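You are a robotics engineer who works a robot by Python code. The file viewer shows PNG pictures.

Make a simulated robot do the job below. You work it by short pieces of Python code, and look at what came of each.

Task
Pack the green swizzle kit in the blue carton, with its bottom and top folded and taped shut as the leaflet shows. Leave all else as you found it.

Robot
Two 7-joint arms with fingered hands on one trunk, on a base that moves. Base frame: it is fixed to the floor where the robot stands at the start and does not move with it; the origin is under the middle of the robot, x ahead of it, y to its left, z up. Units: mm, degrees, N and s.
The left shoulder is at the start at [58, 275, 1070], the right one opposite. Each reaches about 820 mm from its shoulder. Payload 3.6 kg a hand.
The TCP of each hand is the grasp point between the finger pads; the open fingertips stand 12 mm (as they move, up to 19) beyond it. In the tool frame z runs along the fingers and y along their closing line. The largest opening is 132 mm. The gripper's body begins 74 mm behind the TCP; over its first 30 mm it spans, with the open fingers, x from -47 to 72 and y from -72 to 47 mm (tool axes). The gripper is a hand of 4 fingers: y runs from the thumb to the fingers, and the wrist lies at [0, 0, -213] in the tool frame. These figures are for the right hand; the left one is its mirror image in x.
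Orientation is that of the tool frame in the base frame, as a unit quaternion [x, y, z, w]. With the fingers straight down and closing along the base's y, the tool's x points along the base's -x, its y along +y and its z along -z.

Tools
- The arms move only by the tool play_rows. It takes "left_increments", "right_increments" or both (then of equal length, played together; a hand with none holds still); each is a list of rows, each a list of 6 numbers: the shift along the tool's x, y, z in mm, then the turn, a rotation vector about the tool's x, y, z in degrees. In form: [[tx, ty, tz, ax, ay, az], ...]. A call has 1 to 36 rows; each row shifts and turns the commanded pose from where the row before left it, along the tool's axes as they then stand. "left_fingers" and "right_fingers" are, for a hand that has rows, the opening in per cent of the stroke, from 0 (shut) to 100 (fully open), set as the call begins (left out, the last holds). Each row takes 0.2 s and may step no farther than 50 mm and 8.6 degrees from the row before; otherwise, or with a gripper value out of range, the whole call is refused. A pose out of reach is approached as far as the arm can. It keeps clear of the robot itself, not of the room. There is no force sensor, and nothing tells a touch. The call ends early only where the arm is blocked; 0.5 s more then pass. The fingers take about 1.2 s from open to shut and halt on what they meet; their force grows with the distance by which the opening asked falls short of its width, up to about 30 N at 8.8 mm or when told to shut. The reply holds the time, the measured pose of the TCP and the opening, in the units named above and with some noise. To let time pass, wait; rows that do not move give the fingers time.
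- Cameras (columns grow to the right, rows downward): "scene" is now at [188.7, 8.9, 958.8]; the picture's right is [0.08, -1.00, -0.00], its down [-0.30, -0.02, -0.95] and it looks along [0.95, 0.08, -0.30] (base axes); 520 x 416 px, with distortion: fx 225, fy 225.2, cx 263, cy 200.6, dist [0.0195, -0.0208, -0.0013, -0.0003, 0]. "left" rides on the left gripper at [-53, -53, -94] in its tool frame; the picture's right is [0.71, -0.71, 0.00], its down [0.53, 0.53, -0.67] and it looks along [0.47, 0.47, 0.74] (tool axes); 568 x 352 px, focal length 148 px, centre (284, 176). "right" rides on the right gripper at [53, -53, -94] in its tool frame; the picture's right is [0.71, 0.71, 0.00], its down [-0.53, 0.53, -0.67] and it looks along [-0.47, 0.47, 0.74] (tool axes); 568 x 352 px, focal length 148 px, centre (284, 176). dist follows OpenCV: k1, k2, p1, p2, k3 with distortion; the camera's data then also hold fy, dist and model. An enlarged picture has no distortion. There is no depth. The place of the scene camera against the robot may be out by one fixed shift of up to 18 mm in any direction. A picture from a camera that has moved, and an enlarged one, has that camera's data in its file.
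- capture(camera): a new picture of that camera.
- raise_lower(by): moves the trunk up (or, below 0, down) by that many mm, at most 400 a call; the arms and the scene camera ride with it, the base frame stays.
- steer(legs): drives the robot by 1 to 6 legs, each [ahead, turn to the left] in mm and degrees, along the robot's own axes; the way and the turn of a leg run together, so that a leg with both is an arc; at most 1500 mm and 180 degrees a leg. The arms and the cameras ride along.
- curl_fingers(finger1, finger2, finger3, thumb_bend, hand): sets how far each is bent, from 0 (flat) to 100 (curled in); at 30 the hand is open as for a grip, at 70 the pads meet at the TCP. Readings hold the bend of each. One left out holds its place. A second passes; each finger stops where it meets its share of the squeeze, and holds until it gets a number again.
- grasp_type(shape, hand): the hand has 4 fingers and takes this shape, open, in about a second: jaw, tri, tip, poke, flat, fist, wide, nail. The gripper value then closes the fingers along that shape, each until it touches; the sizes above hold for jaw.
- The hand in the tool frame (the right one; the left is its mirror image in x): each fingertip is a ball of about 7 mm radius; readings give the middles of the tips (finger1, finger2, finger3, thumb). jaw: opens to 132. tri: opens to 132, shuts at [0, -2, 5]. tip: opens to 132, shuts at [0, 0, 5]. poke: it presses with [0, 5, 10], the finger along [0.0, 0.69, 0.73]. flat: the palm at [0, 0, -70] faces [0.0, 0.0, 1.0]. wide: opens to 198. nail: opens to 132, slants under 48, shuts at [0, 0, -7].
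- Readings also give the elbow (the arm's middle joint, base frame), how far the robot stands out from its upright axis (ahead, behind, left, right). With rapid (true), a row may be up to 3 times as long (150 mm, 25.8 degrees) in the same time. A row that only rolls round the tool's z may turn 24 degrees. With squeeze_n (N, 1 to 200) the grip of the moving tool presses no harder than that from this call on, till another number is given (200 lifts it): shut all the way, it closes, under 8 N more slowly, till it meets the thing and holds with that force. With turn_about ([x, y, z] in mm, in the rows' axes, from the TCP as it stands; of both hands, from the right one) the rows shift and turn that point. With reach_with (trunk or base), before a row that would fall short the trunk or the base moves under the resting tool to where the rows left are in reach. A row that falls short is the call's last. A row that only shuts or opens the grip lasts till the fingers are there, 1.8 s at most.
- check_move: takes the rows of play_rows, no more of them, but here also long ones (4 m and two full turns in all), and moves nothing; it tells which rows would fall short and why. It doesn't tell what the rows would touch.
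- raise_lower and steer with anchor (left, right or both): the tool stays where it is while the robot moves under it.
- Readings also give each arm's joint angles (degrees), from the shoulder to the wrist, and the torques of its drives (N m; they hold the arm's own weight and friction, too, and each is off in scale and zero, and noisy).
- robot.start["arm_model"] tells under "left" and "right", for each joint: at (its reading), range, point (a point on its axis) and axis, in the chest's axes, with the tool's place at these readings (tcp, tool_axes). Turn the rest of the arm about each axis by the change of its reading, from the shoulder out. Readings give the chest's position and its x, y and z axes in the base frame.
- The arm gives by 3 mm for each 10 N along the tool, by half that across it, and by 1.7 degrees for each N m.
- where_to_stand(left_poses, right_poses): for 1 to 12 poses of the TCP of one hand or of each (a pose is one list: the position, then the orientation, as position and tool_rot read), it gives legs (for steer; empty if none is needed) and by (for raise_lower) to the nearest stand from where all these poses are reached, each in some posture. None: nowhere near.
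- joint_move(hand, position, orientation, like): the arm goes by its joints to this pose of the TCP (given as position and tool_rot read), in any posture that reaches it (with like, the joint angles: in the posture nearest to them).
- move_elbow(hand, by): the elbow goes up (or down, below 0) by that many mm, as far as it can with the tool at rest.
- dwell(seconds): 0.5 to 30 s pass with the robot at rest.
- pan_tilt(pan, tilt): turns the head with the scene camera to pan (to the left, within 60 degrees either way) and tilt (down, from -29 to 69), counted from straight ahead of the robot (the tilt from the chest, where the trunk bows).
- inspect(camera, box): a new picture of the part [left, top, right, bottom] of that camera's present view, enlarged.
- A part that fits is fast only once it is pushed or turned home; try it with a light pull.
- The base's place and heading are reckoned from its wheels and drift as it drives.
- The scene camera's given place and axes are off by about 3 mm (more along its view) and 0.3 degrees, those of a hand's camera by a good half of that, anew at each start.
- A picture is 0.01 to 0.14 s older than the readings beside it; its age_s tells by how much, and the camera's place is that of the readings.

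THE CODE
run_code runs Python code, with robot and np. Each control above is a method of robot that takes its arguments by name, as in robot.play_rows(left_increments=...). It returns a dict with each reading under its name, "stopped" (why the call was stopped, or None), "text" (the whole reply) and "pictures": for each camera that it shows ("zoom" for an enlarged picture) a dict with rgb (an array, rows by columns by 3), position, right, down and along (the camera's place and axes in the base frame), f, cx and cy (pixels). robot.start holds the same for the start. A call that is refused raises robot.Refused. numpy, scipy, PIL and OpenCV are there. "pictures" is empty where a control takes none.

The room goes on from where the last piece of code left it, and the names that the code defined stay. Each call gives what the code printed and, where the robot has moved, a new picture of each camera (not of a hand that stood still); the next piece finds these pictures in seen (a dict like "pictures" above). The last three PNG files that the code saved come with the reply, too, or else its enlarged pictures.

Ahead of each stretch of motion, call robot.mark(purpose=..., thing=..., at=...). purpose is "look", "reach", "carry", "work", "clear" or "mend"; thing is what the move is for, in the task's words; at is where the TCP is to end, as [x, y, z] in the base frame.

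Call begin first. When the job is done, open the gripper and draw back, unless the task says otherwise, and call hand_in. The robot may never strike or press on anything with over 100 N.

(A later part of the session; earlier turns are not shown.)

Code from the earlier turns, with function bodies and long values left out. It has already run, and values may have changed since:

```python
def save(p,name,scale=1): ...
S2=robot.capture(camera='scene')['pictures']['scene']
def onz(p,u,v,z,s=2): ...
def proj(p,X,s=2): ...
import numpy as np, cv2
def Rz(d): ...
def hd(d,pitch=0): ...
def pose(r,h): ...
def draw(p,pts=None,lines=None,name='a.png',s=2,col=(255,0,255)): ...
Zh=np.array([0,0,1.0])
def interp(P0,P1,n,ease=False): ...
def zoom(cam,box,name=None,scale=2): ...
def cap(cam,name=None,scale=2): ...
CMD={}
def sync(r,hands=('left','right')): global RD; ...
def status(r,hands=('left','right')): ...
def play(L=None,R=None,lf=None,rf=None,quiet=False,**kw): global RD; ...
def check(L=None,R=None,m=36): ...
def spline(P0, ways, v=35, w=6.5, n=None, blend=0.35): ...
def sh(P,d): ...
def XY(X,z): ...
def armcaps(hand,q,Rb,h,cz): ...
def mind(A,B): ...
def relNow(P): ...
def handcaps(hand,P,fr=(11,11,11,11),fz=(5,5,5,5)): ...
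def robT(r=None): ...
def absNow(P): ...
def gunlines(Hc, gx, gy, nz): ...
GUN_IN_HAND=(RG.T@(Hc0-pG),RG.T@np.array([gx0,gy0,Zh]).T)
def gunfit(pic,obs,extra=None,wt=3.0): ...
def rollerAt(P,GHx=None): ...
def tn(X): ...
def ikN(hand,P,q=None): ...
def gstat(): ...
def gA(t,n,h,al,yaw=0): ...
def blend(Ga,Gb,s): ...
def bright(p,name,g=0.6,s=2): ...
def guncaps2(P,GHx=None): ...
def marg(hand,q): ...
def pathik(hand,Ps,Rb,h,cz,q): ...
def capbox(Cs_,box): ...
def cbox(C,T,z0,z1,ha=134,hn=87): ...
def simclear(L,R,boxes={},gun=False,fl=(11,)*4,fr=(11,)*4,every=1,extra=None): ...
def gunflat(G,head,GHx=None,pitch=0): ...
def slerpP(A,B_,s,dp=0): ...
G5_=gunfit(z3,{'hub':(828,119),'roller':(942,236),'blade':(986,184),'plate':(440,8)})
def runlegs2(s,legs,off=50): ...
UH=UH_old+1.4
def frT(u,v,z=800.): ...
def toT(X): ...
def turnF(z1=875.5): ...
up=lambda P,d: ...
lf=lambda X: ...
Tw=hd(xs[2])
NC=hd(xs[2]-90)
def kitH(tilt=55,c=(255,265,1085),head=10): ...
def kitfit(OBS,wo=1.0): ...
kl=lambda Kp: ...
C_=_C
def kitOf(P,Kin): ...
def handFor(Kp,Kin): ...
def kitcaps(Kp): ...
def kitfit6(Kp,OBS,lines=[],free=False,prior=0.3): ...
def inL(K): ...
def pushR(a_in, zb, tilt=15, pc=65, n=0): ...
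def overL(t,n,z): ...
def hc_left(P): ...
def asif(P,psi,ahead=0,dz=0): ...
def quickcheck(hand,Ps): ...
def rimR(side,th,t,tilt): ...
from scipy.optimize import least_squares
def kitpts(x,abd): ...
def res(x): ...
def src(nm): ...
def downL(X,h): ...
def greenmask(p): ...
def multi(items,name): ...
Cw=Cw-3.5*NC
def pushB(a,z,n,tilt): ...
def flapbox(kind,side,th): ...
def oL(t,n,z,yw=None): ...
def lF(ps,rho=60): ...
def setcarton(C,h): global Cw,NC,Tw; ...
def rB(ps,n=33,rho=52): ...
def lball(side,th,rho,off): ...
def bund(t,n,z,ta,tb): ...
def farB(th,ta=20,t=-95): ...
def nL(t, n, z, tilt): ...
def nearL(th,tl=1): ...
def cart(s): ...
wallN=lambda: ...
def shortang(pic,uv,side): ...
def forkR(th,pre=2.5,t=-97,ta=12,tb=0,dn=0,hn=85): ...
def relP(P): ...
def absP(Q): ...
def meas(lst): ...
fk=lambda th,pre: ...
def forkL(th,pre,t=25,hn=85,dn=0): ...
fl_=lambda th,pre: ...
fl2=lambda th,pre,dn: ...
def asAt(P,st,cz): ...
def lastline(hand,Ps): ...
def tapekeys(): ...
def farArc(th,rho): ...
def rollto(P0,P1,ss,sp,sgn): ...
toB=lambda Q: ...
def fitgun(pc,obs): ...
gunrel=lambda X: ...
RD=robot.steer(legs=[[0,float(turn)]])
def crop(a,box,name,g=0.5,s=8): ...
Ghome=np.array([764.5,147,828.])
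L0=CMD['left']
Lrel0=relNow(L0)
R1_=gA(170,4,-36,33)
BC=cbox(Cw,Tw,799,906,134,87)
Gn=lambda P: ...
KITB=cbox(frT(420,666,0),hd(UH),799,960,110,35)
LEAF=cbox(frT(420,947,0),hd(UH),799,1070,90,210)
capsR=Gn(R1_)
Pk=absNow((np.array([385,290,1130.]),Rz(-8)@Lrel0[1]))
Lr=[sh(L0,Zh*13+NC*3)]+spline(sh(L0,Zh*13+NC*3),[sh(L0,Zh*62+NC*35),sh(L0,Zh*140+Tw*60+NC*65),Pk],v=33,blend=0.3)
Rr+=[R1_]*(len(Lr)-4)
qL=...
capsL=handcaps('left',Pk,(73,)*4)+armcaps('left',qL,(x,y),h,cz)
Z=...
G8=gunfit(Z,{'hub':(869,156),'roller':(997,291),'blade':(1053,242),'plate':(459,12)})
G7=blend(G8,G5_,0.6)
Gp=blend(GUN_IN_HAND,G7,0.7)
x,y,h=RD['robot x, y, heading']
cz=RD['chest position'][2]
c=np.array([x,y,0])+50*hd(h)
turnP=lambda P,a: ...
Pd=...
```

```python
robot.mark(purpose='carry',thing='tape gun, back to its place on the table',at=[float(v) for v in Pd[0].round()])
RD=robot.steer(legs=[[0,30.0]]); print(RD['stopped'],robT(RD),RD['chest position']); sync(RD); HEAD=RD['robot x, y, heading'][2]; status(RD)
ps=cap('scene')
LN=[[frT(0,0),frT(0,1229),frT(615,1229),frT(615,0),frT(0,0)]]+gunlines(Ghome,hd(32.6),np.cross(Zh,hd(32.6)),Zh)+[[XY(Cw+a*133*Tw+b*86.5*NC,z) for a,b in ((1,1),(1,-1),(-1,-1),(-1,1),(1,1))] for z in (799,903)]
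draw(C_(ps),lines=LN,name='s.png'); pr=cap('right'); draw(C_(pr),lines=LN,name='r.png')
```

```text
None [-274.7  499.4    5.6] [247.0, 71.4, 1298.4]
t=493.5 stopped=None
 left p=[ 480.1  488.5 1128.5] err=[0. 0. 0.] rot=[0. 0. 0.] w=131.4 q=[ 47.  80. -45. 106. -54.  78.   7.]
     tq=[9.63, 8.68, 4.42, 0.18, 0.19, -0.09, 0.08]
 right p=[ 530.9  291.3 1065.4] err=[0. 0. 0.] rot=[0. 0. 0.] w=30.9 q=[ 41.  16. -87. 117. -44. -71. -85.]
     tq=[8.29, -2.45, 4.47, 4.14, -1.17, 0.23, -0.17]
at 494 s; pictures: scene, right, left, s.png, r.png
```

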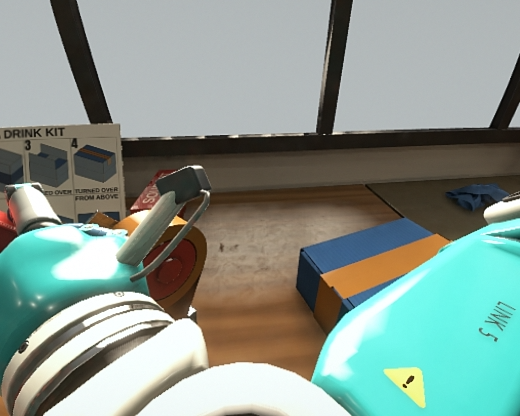

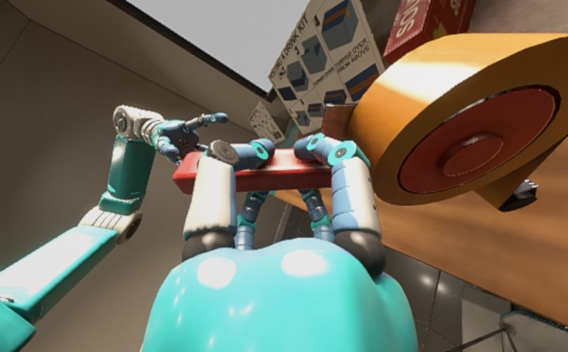

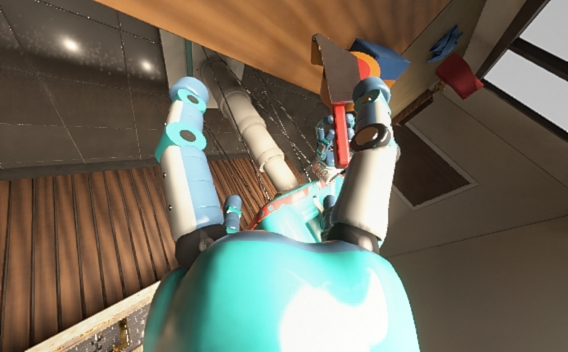

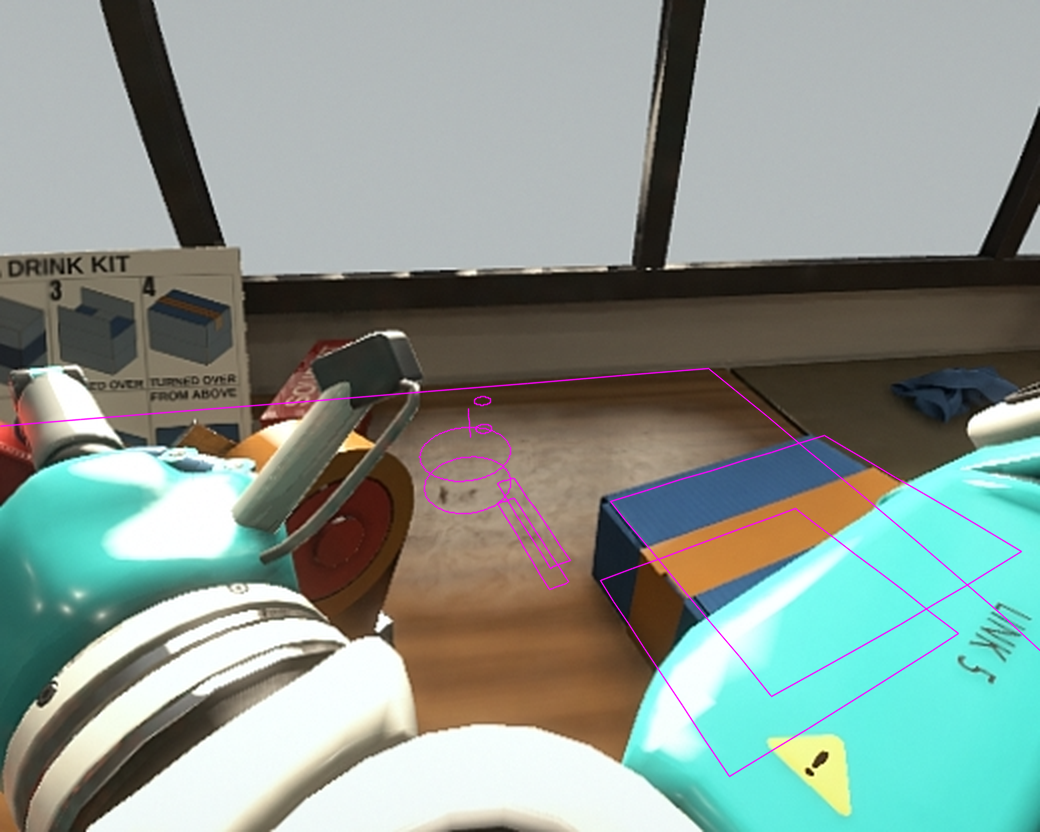

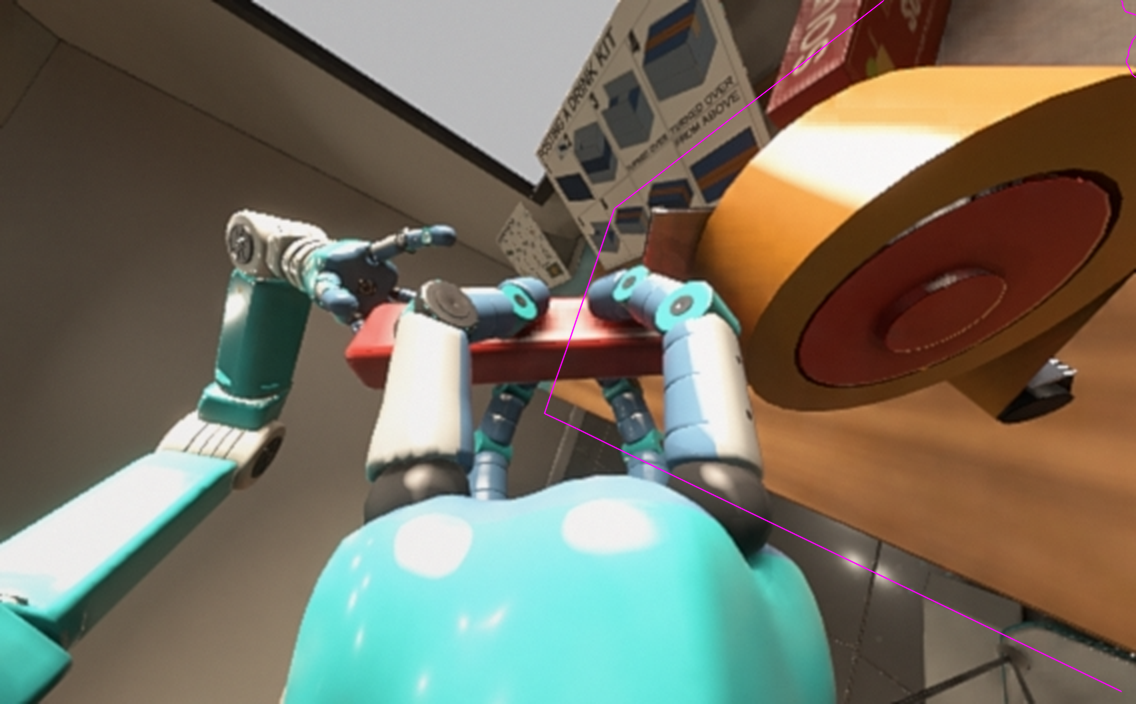

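```python
S0=dict(robot.start['pictures']['scene']); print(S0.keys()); save(S0,'a.png',2)
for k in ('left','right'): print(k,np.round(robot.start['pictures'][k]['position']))
save(dict(robot.start['pictures']['right']),'b.png',2)
pics=[(k,v) for k,v in globals().items() if isinstance(v,dict) and 'rgb' in v]
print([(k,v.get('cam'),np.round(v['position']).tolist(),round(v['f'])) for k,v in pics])
src('C_')
```

```text
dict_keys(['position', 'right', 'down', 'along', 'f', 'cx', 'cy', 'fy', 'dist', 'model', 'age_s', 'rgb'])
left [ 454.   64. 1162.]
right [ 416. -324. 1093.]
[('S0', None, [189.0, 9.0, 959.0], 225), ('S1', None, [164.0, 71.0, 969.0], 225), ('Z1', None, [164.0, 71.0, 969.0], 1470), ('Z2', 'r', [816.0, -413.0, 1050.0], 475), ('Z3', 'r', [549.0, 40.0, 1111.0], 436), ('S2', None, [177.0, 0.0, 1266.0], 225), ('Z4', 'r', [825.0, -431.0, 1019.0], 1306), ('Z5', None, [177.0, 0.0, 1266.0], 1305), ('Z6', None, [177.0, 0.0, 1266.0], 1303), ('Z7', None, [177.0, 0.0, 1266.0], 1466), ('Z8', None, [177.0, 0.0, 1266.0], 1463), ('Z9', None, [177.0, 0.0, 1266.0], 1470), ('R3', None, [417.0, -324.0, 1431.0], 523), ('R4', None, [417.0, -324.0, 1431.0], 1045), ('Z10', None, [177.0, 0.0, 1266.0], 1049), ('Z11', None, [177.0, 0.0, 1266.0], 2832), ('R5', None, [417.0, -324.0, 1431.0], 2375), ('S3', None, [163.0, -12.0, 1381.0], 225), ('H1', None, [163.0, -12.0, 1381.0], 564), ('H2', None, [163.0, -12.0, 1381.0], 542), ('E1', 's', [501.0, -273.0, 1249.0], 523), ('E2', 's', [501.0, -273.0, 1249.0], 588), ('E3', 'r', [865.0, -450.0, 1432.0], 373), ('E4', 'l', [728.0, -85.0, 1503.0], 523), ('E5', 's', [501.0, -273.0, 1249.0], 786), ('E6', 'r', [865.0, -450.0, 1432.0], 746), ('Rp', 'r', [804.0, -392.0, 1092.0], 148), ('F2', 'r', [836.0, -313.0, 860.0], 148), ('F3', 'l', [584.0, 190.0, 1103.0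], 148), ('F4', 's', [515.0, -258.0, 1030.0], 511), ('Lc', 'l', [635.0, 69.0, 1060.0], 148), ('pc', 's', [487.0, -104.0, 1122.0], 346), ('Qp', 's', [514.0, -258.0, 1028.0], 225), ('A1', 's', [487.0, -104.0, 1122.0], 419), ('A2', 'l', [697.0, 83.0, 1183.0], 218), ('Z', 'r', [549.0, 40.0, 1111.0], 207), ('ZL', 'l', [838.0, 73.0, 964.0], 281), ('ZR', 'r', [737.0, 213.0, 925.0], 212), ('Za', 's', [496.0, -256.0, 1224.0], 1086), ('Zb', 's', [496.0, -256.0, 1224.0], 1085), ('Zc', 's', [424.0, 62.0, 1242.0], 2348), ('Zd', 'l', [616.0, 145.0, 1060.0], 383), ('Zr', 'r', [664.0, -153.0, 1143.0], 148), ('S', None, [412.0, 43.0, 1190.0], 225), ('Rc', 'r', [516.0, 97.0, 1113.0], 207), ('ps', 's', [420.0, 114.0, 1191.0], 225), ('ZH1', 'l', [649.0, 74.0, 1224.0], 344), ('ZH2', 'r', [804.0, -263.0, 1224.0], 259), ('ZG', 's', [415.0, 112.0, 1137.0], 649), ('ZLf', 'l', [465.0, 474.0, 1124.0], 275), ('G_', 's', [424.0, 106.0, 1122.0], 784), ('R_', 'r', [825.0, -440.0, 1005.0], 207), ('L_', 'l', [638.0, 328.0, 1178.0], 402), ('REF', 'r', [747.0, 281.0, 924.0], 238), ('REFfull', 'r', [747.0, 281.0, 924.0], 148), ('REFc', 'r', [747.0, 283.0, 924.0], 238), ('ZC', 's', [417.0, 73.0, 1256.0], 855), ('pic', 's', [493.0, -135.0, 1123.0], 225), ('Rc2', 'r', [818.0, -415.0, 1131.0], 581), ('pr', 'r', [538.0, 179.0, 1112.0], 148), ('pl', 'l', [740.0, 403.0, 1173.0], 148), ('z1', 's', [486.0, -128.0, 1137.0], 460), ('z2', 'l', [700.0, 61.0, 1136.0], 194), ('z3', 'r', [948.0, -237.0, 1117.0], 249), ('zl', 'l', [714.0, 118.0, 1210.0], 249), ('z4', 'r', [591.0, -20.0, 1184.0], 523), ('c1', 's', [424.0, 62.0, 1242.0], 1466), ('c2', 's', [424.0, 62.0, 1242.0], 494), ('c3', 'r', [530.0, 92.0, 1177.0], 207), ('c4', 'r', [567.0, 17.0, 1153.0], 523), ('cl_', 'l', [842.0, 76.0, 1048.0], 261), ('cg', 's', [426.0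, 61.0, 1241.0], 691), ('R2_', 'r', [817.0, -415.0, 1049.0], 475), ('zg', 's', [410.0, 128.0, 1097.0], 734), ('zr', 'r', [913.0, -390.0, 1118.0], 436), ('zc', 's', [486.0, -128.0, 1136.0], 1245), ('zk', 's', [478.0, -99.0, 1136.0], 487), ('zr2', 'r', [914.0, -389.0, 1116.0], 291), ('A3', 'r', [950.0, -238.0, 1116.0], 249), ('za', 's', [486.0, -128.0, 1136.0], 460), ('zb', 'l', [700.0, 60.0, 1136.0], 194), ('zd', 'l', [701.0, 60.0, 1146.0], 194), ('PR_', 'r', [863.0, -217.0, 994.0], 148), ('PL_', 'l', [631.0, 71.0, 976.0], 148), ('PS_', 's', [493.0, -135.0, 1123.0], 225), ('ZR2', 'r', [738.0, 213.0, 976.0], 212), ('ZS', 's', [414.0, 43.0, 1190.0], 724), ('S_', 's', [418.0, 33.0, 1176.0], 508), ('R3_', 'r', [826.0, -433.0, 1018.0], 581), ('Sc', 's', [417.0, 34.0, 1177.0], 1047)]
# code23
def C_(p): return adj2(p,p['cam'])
at 494 s; pictures: a.png, b.png
```

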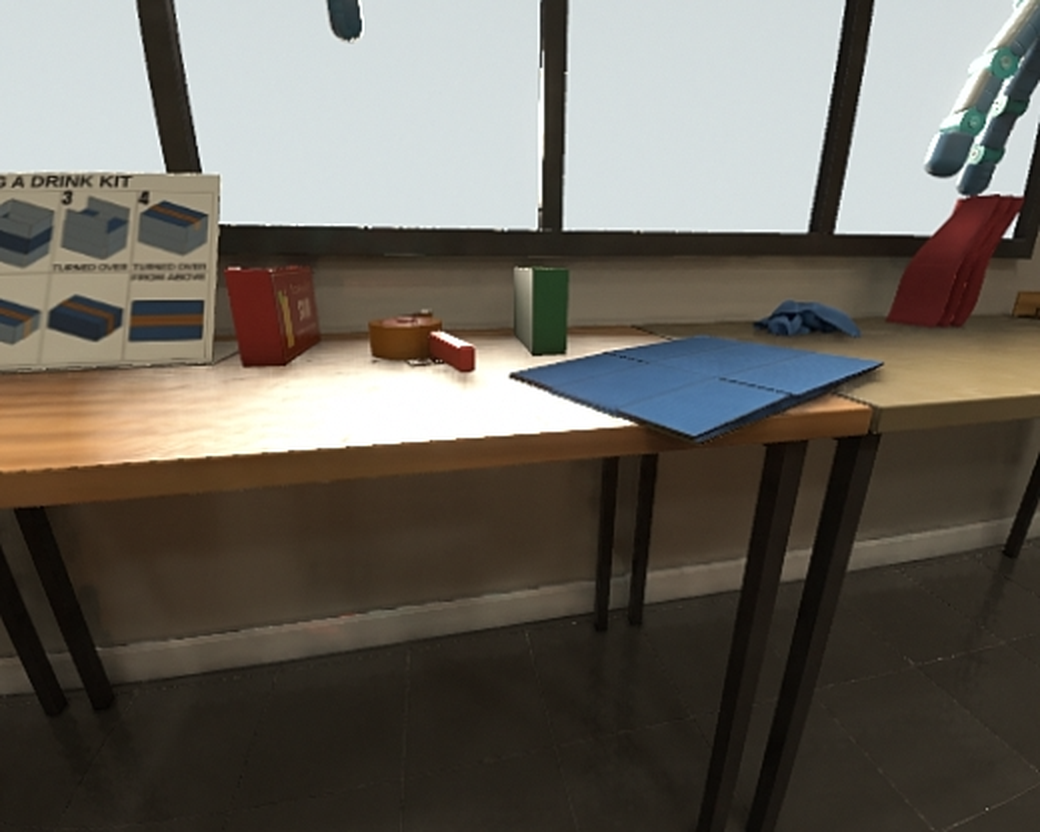

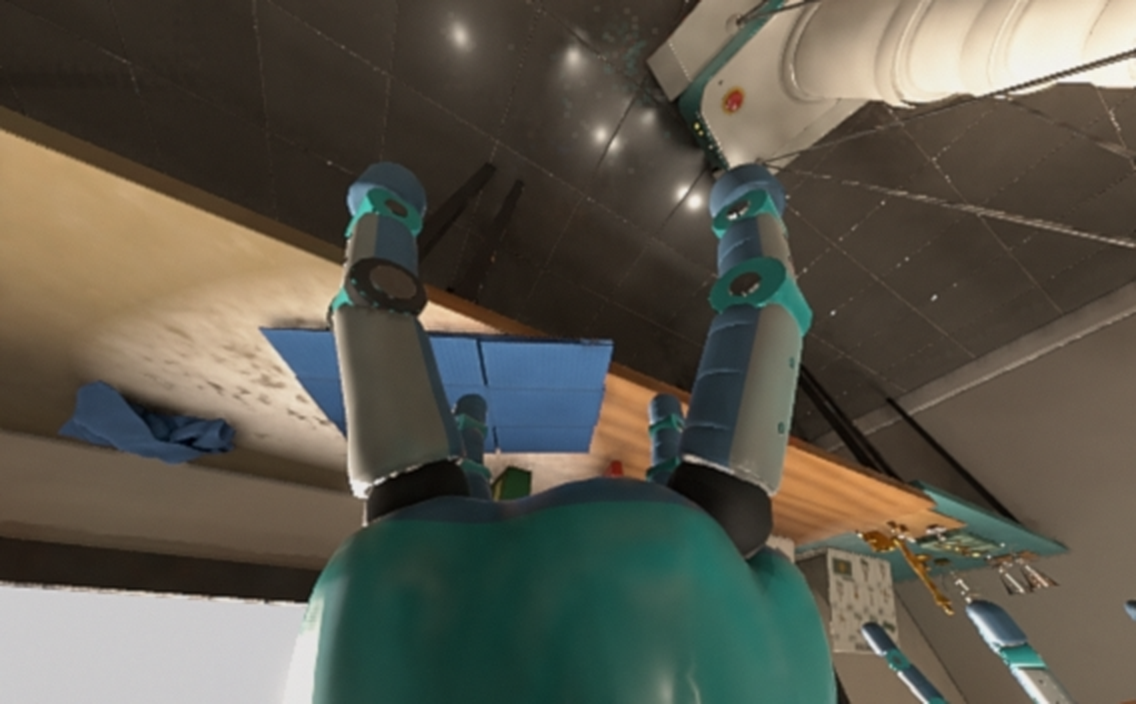

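```python
src('adj2')
S2c=dict(S2); S2c['cam']='s'; S2c['heading']=0.3
LN=[[frT(0,0),frT(0,1229),frT(615,1229),frT(615,0),frT(0,0)]]+gunlines(Ghome,hd(32.6),np.cross(Zh,hd(32.6)),Zh)
draw(C_(S2c),lines=LN,name='a.png')
ZN=zoom('scene',[110,160,400,300],None); bright(ZN,'b.png',0.7)
ZRk=zoom('right',[330,0,568,120],None); bright(ZRk,'c.png',0.7)
```

```text
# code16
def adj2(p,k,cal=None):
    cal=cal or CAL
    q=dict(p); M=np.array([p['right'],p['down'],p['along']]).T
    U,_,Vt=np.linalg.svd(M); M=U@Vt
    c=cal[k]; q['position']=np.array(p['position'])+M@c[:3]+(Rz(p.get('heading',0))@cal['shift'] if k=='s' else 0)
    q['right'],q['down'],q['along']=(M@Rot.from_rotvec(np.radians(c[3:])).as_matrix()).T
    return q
at 494 s; pictures: a.png, b.png, c.png
```

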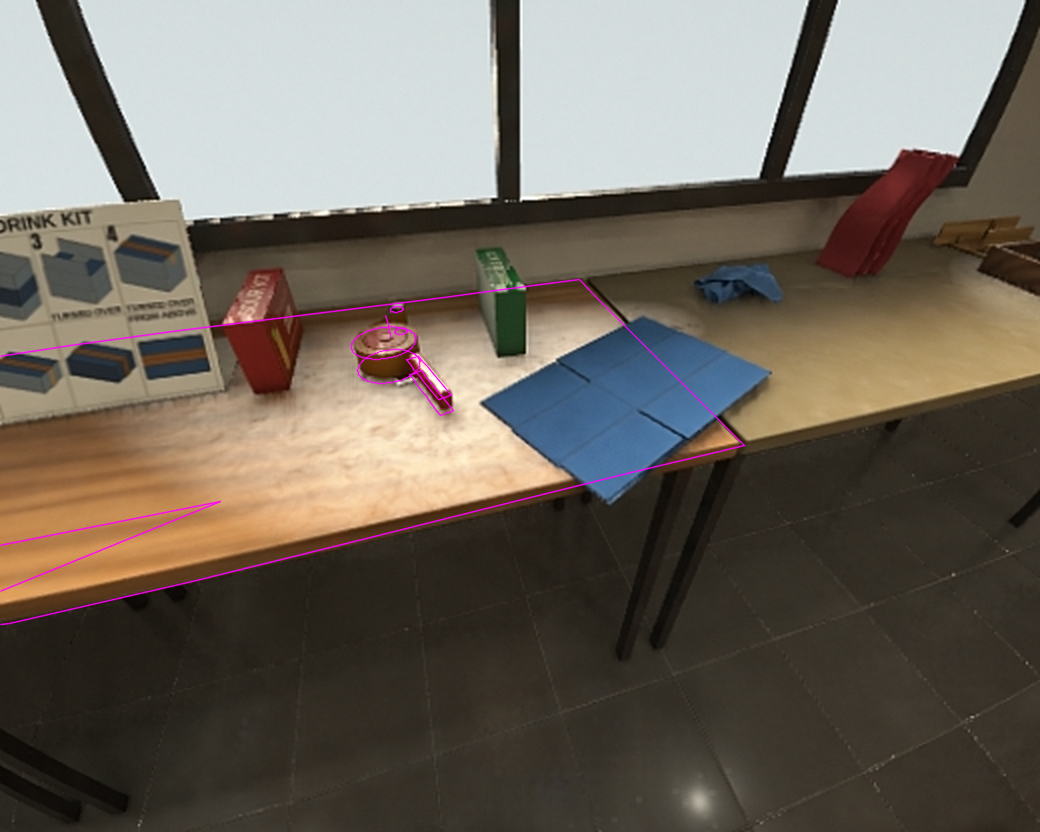

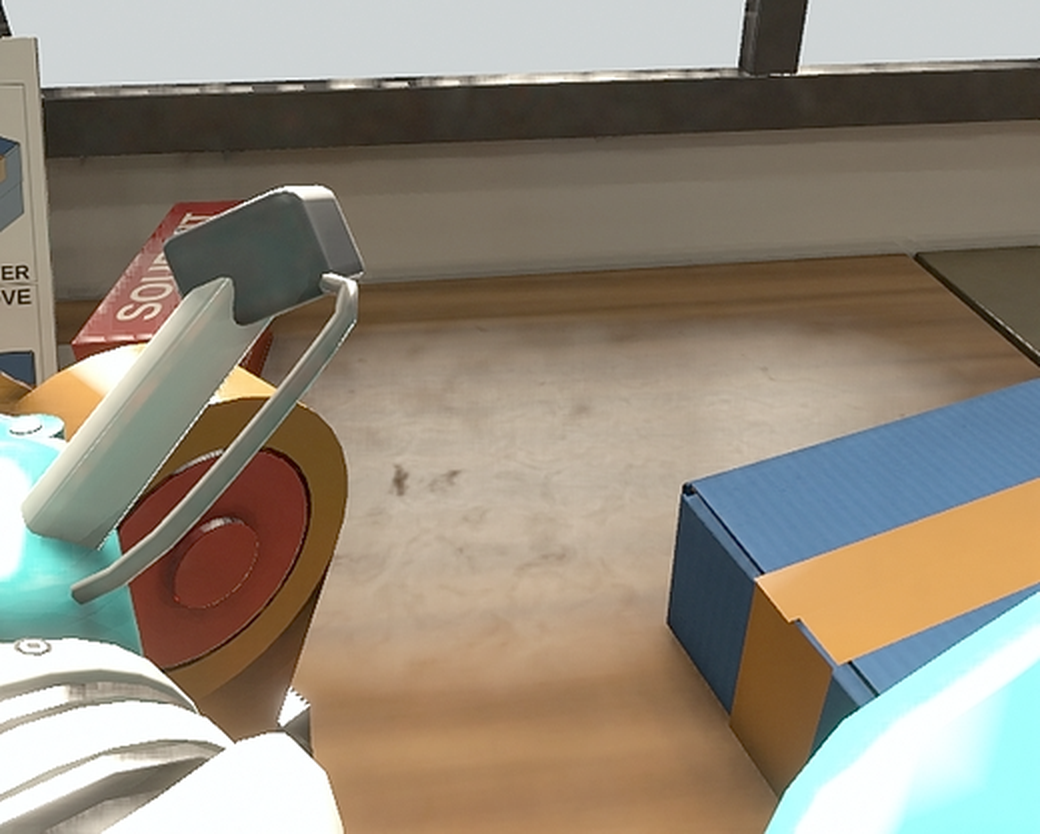

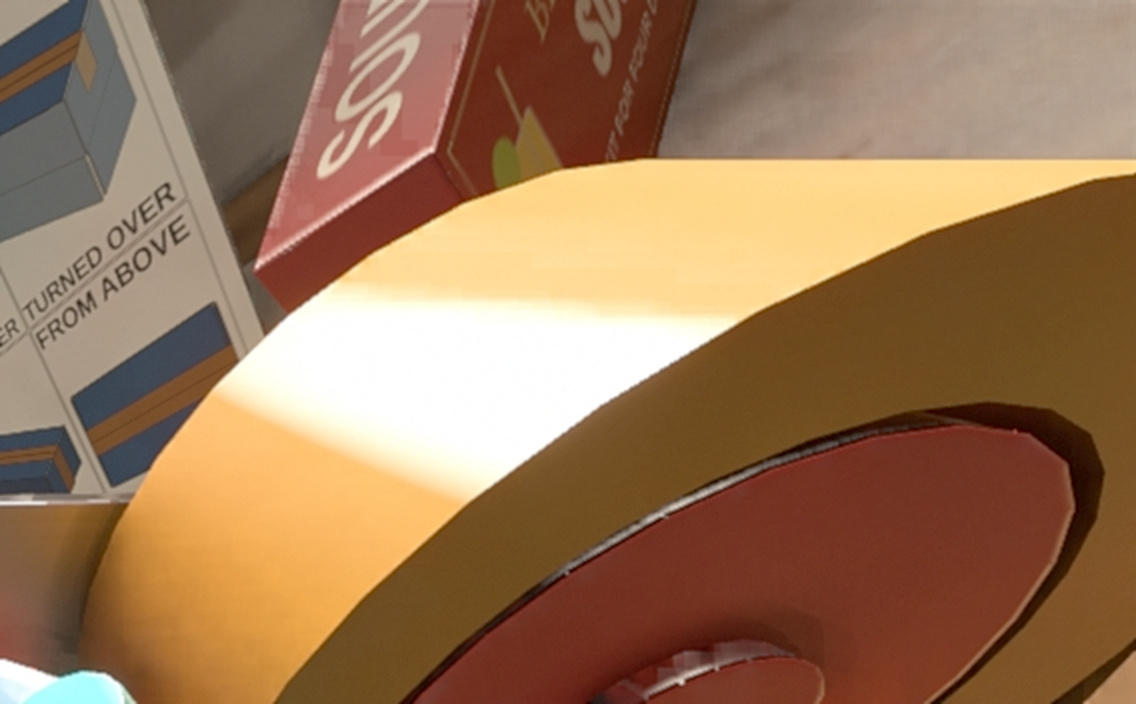

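```python
A_=C_(S2c); B_=C_(ZN); K_=C_(ZRk)
nb=onz(A_,254,393,799); print('kit near-left bottom',nb.round())
# height of the kit from its near-left vertical edge
zs=np.arange(880,980); zk=zs[np.argmin([np.linalg.norm(proj(A_,XY(nb,z))[0]-(222,322)) for z in zs])]; print('kit top',zk)
prs=[('table corner',(583,279),(907,255),799),('kit near-left top',(222,322),(72,345),zk),('kit far-left top',(248,270),(175,204),zk),('leaflet',(178,201),(37,38),1063)]
PA=[];PB=[]
for nm,a,b,z in prs:
    pa,pb=onz(A_,*a,z),onz(B_,*b,z); print(nm,pa.round(),pb.round(),(pb-pa).round())
    if nm!='leaflet': PA.append(pa[:2]);PB.append(pb[:2])
print('right cam kit corners',onz(K_,255,270,zk).round(),onz(K_,437,152,zk).round(),'early',onz(A_,222,322,zk).round(),onz(A_,268,319,zk).round())
PA,PB=np.array(PA),np.array(PB)
s=least_squares(lambda x:((PA-Ghome[:2])@Rz(x[2])[:2,:2].T+Ghome[:2]+x[:2]-PB).ravel(),[0,0,0]); print(s.x.round(1),s.fun.round(1))
print('far edge now',onz(B_,370,281,799).round(),onz(B_,800,260,799).round(),'right edge',onz(B_,1038,368,799).round(),[toT(onz(B_,*uv,799)).round() for uv in ((370,281),(800,260),(907,255),(1038,368))])
```

```text
kit near-left bottom [776. 440. 799.]
kit top 929
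table corner [1247. -149.  799.] [1241. -170.  799.] [ -6. -21.   0.]
kit near-left top [778. 440. 929.] [777. 424. 929.] [ -1. -16.   0.]
kit far-left top [973. 496. 929.] [978. 474. 929.] [  5. -23.   0.]
leaflet [ 911.  523. 1063.] [ 932.  512. 1063.] [ 20. -11.   0.]
right cam kit corners [779. 424. 929.] [791. 370. 929.] early [778. 440. 929.] [788. 377. 929.]
[ -2.1 -17.2  -0.7] [ 0.2 -1.8  2.2 -1.1 -2.4  2.9]
far edge now [1108.  373.  799.] [1214.  -56.  799.] right edge [1034. -225.  799.] [array([642., 527., 799.]), array([613.,  86., 799.]), array([604., -31., 799.]), array([391., -20., 799.])]
at 494 s; pictures: none, as the robot has not moved
```

```python
cb=onz(B_,668,622,800); print('corner',tn(cb).round(1),tn(onz(B_,683,488,903)).round(1),tn(onz(B_,1038,380,905)).round(1),tn(onz(B_,731,722,800)).round(1))
BC=cbox(Cw+3*Tw+2*NC,Tw,799,906,135,88)
Ghome=np.array([763.5,140,828.]); Pd=gunflat(Ghome,32.3,Gp); P0=CMD['right']
Pu=up(Pd,62)
Wp=spline(P0,[slerpP(P0,Pu,0.55,Zh*50+Tw*20),Pu],v=30,w=7.5)
KITB=cbox(frT(420,650,0),hd(UH),799,935,110,35)
print(len(Wp),[capbox(guncaps2(P,G7)+handcaps('right',P,(23,)*4),BC)[0] for P in Wp+[Pd]],capbox(handcaps('right',Pd,(39,)*4),BC))
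print([capbox(guncaps2(P,G7),KITB)[0] for P in Wp])
print([round(min(min(k[1][2],k[2][2])-k[3] for k in guncaps2(P,G5_))-799) for P in Wp])
simclear(None,Wp+[Pd],{'carton':BC},gun=False,fl=(73,)*4,fr=(23,)*4); check(None,Wp+[Pd])
```

```text
corner [ 136.1   94.4 -106. ] [138.9  90.7  -3. ] [-98.8  89.1  -1. ] [ 137.    30.7 -106. ]
19 [163, 139, 117, 100, 90, 89, 96, 110, 128, 136, 131, 118, 106, 97, 84, 63, 45, 33, 16, 16] (19, 'f3p')
[133, 124, 119, 114, 110, 107, 106, 106, 106, 103, 97, 87, 78, 71, 69, 72, 78, 86, 94]
[60, 63, 67, 71, 76, 81, 87, 93, 99, 103, 103, 100, 94, 87, 79, 71, 61, 50, 38]
   ik left ((0,), 0)
   margin left ((38,), 0)
   ik right ((0,), 0)
   margin right ((15,), 12)
   right-body ((-9, 'wrist', 'head'), 0)
   right-carton ((23, 'f3p'), 19)
   L-R ((154, 'f3', 'f3'), 0)
   q end [ 61.  85. -65. 106. -47.  71.   1.] [  67.   22.  -93.   58. -102.   57.  -89.]
every row is in reach (20 rows)
at 494 s; pictures: scene
```

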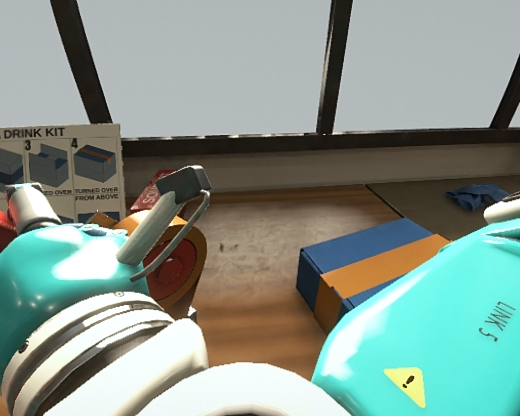

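```python
Ghome=np.array([769,142,828.]); Pd=gunflat(Ghome,32.3,Gp); Pu=up(Pd,62)
Wp=spline(P0,[slerpP(P0,Pu,0.55,Zh*50+Tw*20),Pu],v=30,w=7.5)
if check(None,Wp):
    robot.mark(purpose='carry',thing='tape gun, back to its place on the table',at=[float(v) for v in Pd[0].round()])
    r=play(None,Wp)
    Z=zoom('right',[360,100,568,352],'z.png'); ZS=zoom('scene',[190,150,350,310],'z2.png')
```

```text
every row is in reach (19 rows)
t=497.9 stopped=None
 right p=[782.  147.2 892.3] err=[ 0.  -3.  -0.2] rot=[-0.7 -0.1  0.2] w=30.4 q=[ 100.   12. -147.   68.  -35.   29. -104.]
     tq=[16.28, 8.87, 1.23, -4.55, -0.11, -0.23, 0.05]
at 498 s; pictures: scene, right, z.png, z2.png
```

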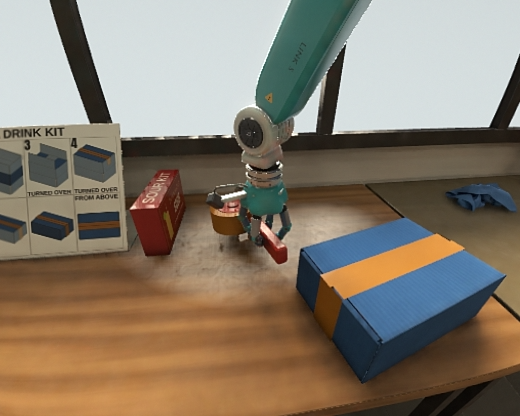

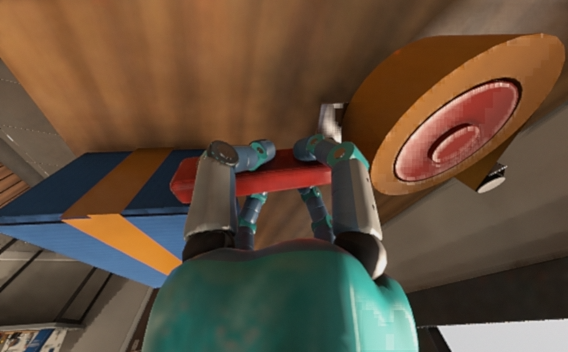

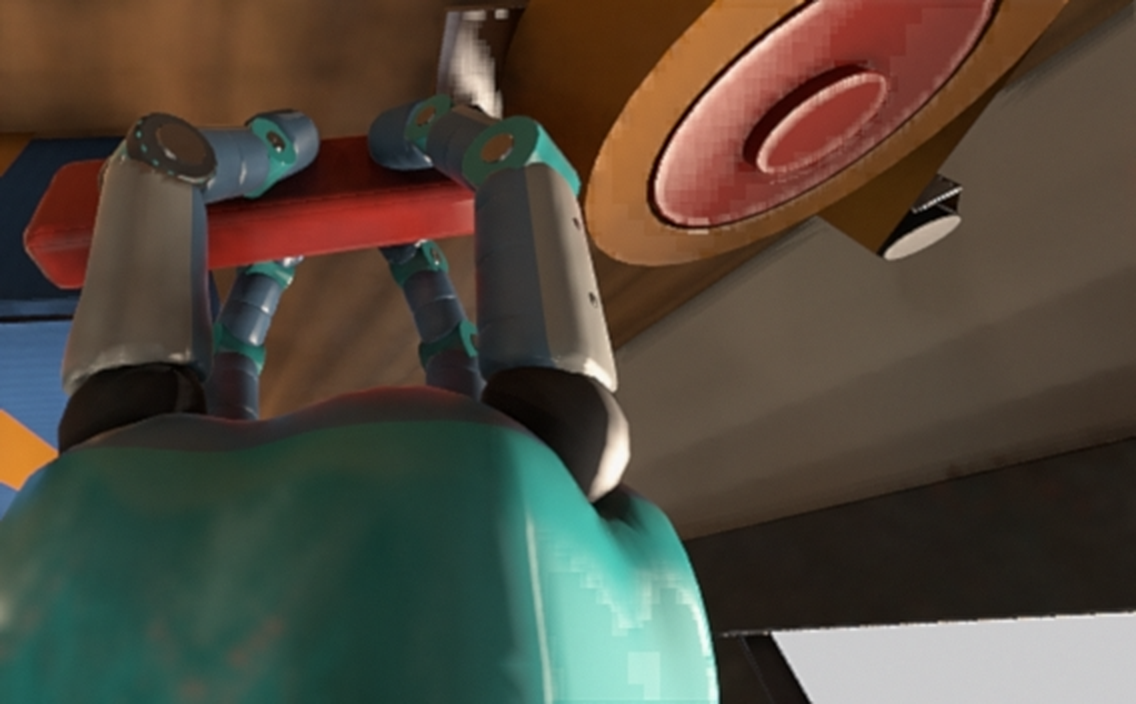

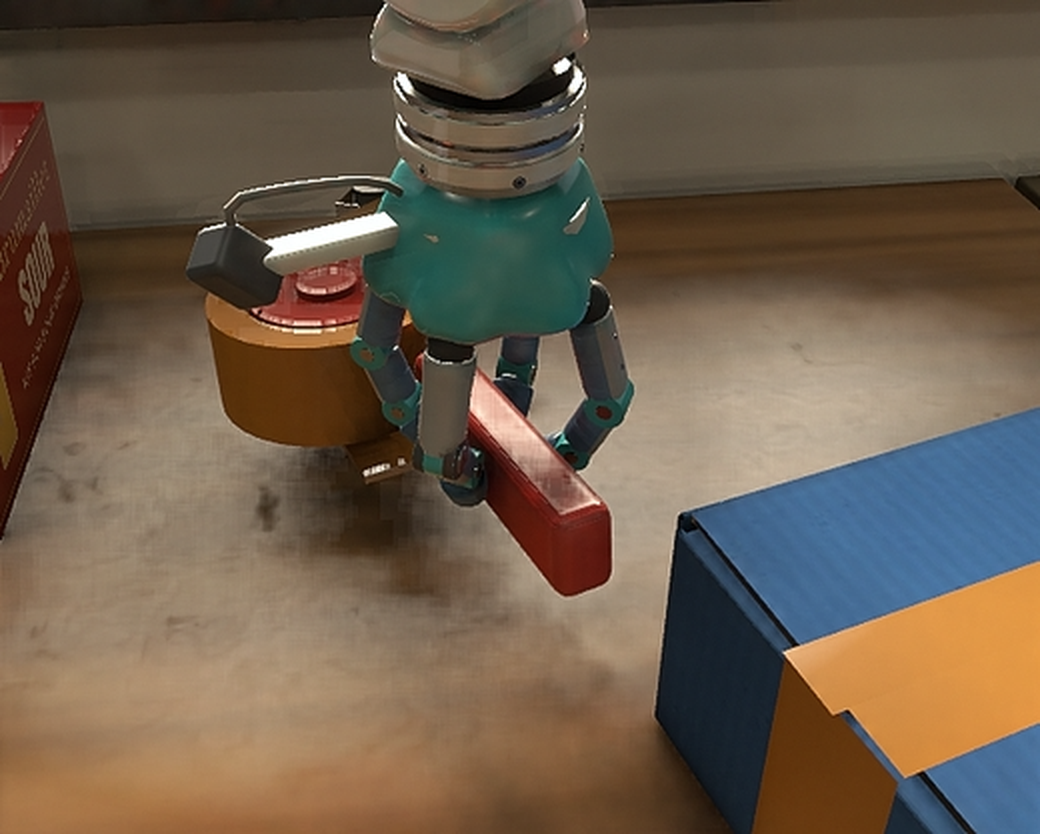

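```python
G9=gunfit(Z,{'hub':(823,121),'roller':(923,238),'blade':(962,184),'plate':(446,12)})
PRm=pose(RD,'right'); Rw=PRm[1]@G9[1]; print('gx',(Rw[:,0]*100).round(1),'nz',(Rw[:,2]*100).round(1),'origin',(PRm[0]+PRm[1]@G9[0]).round(1),'roller',rollerAt(PRm,G9).round(1))
Gp=blend(GUN_IN_HAND,G9,0.7); Pd=gunflat(Ghome+[0,0,0.5],32.3,Gp); print(Pd[0].round(1),Pd[1][:,2].round(3),'handle centre by fit',(Pd[0]+Pd[1]@G9[0]).round(1),'roller',rollerAt(Pd,G9).round(1))
Rr=interp(CMD['right'],up(Pd,22),2)+interp(up(Pd,22),Pd,4,True)
simclear(None,Rr,{'carton':BC},gun=False,fl=(73,)*4,fr=(39,)*4); print([capbox(guncaps2(P,G9),BC)[0] for P in Rr])
if check(None,Rr):
    r=play(None,Rr)
    Z=zoom('right',[360,100,568,352],'z.png'); ZS=zoom('scene',[190,170,330,310],'z2.png')
```

```text
rot about gx,gy,nz [ 0.3 10.1  0.1] shift [ 0.1  0.8 -0.3] res [ 0.1  0.1 -0.  -1.   0.1  0.8 -0.4  1. ]
gx [ 84.4  52.7 -10.1] nz [ 7.3  7.4 99.5] origin [769.2 139.6 891.3] roller [979.8 232.7 870. ]
[781.8 149.9 830.9] [ 0.1  0.1 -1. ] handle centre by fit [769.  142.3 829.3] roller [979.6 237.2 818.1]
   ik left ((0,), 0)
   margin left ((38,), 0)
   ik right ((0,), 0)
   margin right ((45,), 0)
   right-body ((216, 'fore', 'chest'), 5)
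   right-carton ((24, 'f3p'), 0)
   L-R ((317, 'f4', 'cam'), 0)
   q end [ 60.  84. -63. 106. -47.  72.   1.] [  67.   24.  -93.   60. -104.   55.  -87.]
[16, 16, 16, 16, 16, 16]
every row is in reach (6 rows)
t=499.6 stopped=None
 right p=[782.9 148.5 830.2] err=[ 1.1 -1.4 -0.7] rot=[ 0.2 -0.8  0.1] w=30.2 q=[  88.   11. -143.   60.  -50.   26.  -96.]
     tq=[14.28, 6.46, 2.01, -2.58, 0.04, -0.14, 0.0]
at 500 s; pictures: scene, right, z.png, z2.png
```

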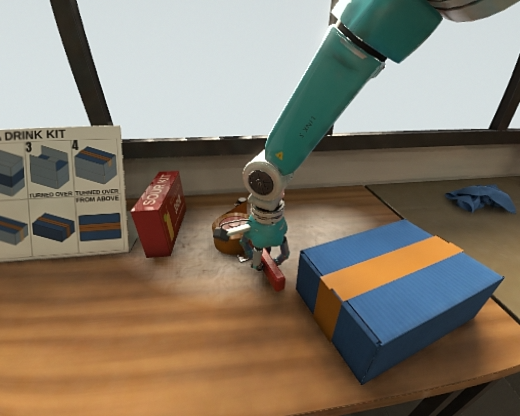

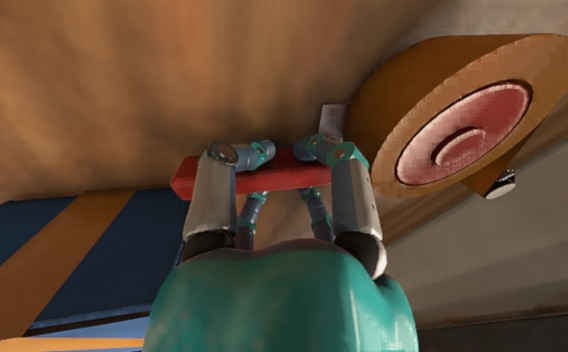

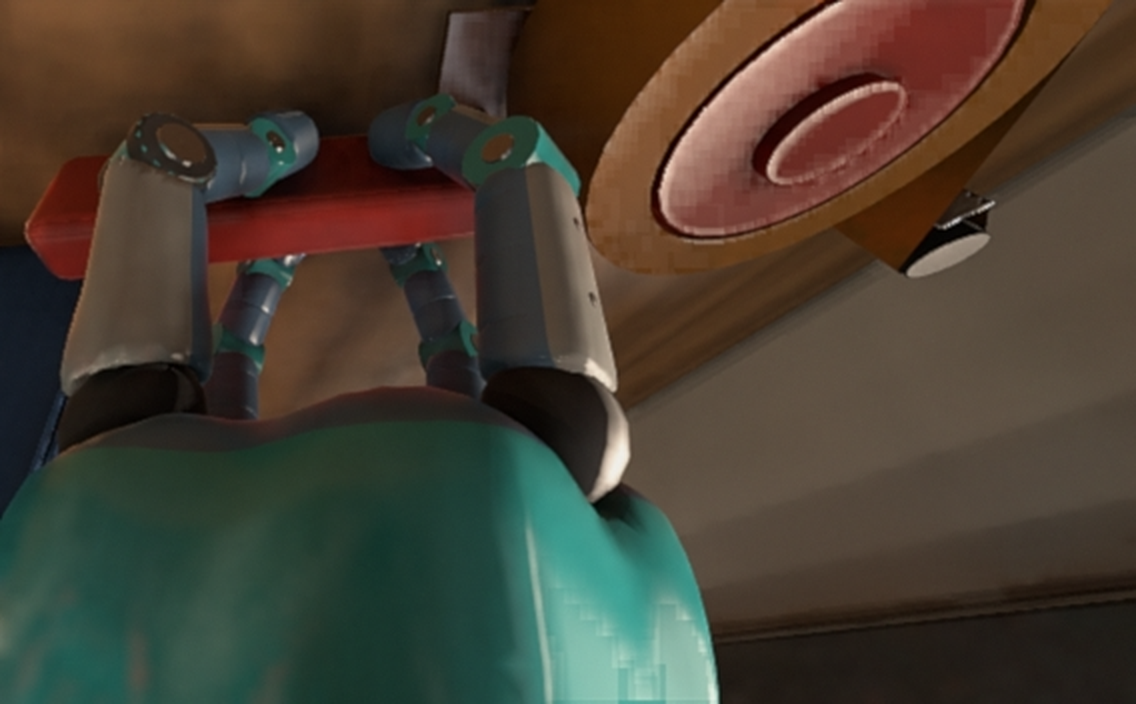

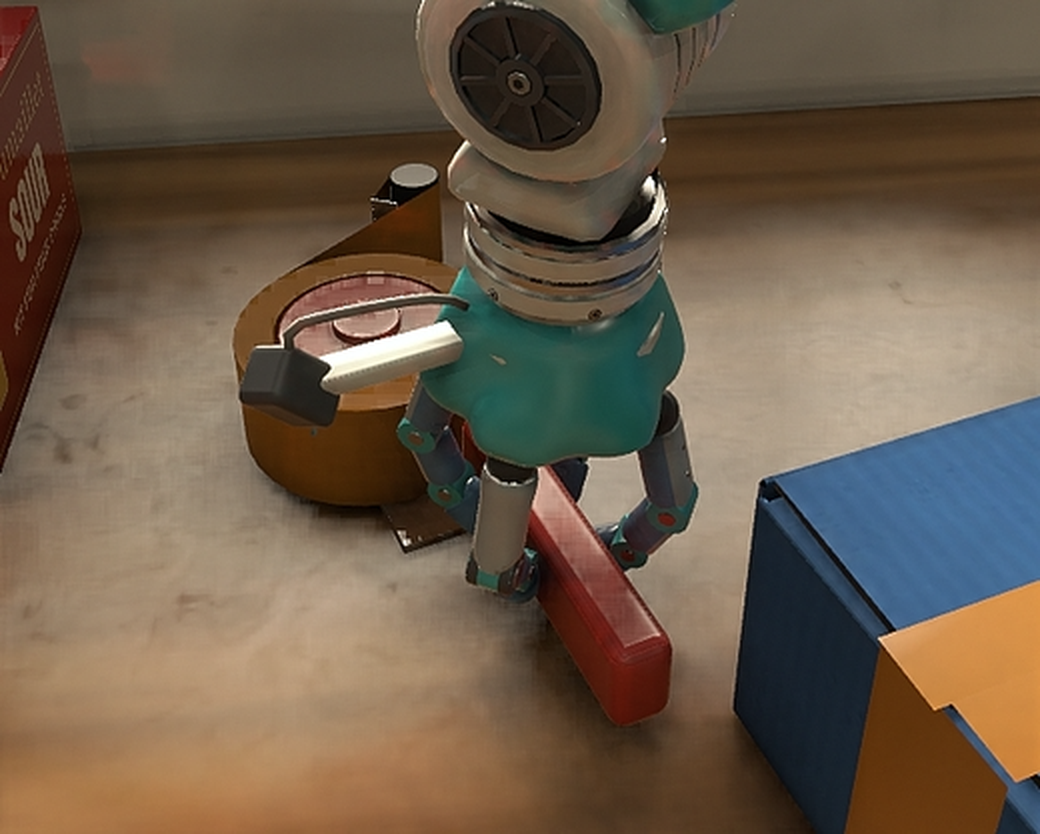

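```python
P0=CMD['right']; Prel=relNow(P0); print(Prel[0].round())
Pk_=absNow((np.array([440,-215,1075.]),Prel[1]))
Ra=[P0]*2+[up(P0,d) for d in (8,26,52,80)]
Rb=spline(Ra[-1],[sh(up(P0,165),-hd(HEAD)*15),Pk_],v=32,blend=0.35)
simclear(None,Ra,{'carton':BC},fl=(73,)*4,fr=(34,)*4)
print([capbox(handcaps('right',P,(min(73,34+11*(i+1)),)*4),BC)[0] for i,P in enumerate(Rb)])
simclear(None,Rb,{},fl=(73,)*4,fr=(73,)*4)
if check(None,Ra+Rb):
    robot.mark(purpose='clear',thing='tape gun',at=[float(v) for v in Pk_[0].round()])
    r=play(None,Ra,rf=41)
    if not RD['stopped']: r=play(None,Rb,rf=100)
    ZS=zoom('scene',[110,150,510,400],'z2.png'); pr=cap('right','r.png')
```

```text
[ 527. -138.  831.]
   ik left ((0,), 0)
   margin left ((38,), 0)
   ik right ((0,), 0)
   margin right ((45,), 0)
   right-body ((214, 'fore', 'chest'), 0)
   right-carton ((25, 'f3p'), 0)
   L-R ((302, 'f4', 'cam'), 5)
   q end [ 59.  84. -63. 106. -48.  71.   1.] [  73.   31.  -92.   73. -102.   61.  -83.]
[40, 52, 70, 91, 111, 129, 148]
   ik left ((0,), 0)
   margin left ((38,), 0)
   ik right ((0,), 0)
   margin right ((30,), 6)
   right-body ((211, 'cam', 'head'), 6)
   L-R ((287, 'f4', 'cam'), 1)
   q end [ 60.  84. -64. 106. -48.  71.   1.] [ 85.  61. -87. 114. -94.  72. -73.]
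every row is in reach (13 rows)
t=502.5 stopped=None
 right p=[782.4 150.9 911.2] err=[0.6 1.  0.3] rot=[-0.1 -0.1  0.3] w=54.7 q=[  95.   23. -130.   74.  -67.   35.  -86.]
     tq=[13.51, 6.78, 3.13, -2.73, 0.03, 0.06, 0.0]
t=505.1 stopped=None
 right p=[ 731.9   43.3 1073.8] err=[-0.1 -1.5 -1.2] rot=[-0.1  0.   0.3] w=131.4 q=[ 115.   54. -126.  114.  -80.   45.  -74.]
     tq=[11.27, 3.49, 3.8, -1.99, -0.02, -0.03, 0.02]
at 505 s; pictures: scene, right, z2.png, r.png
```

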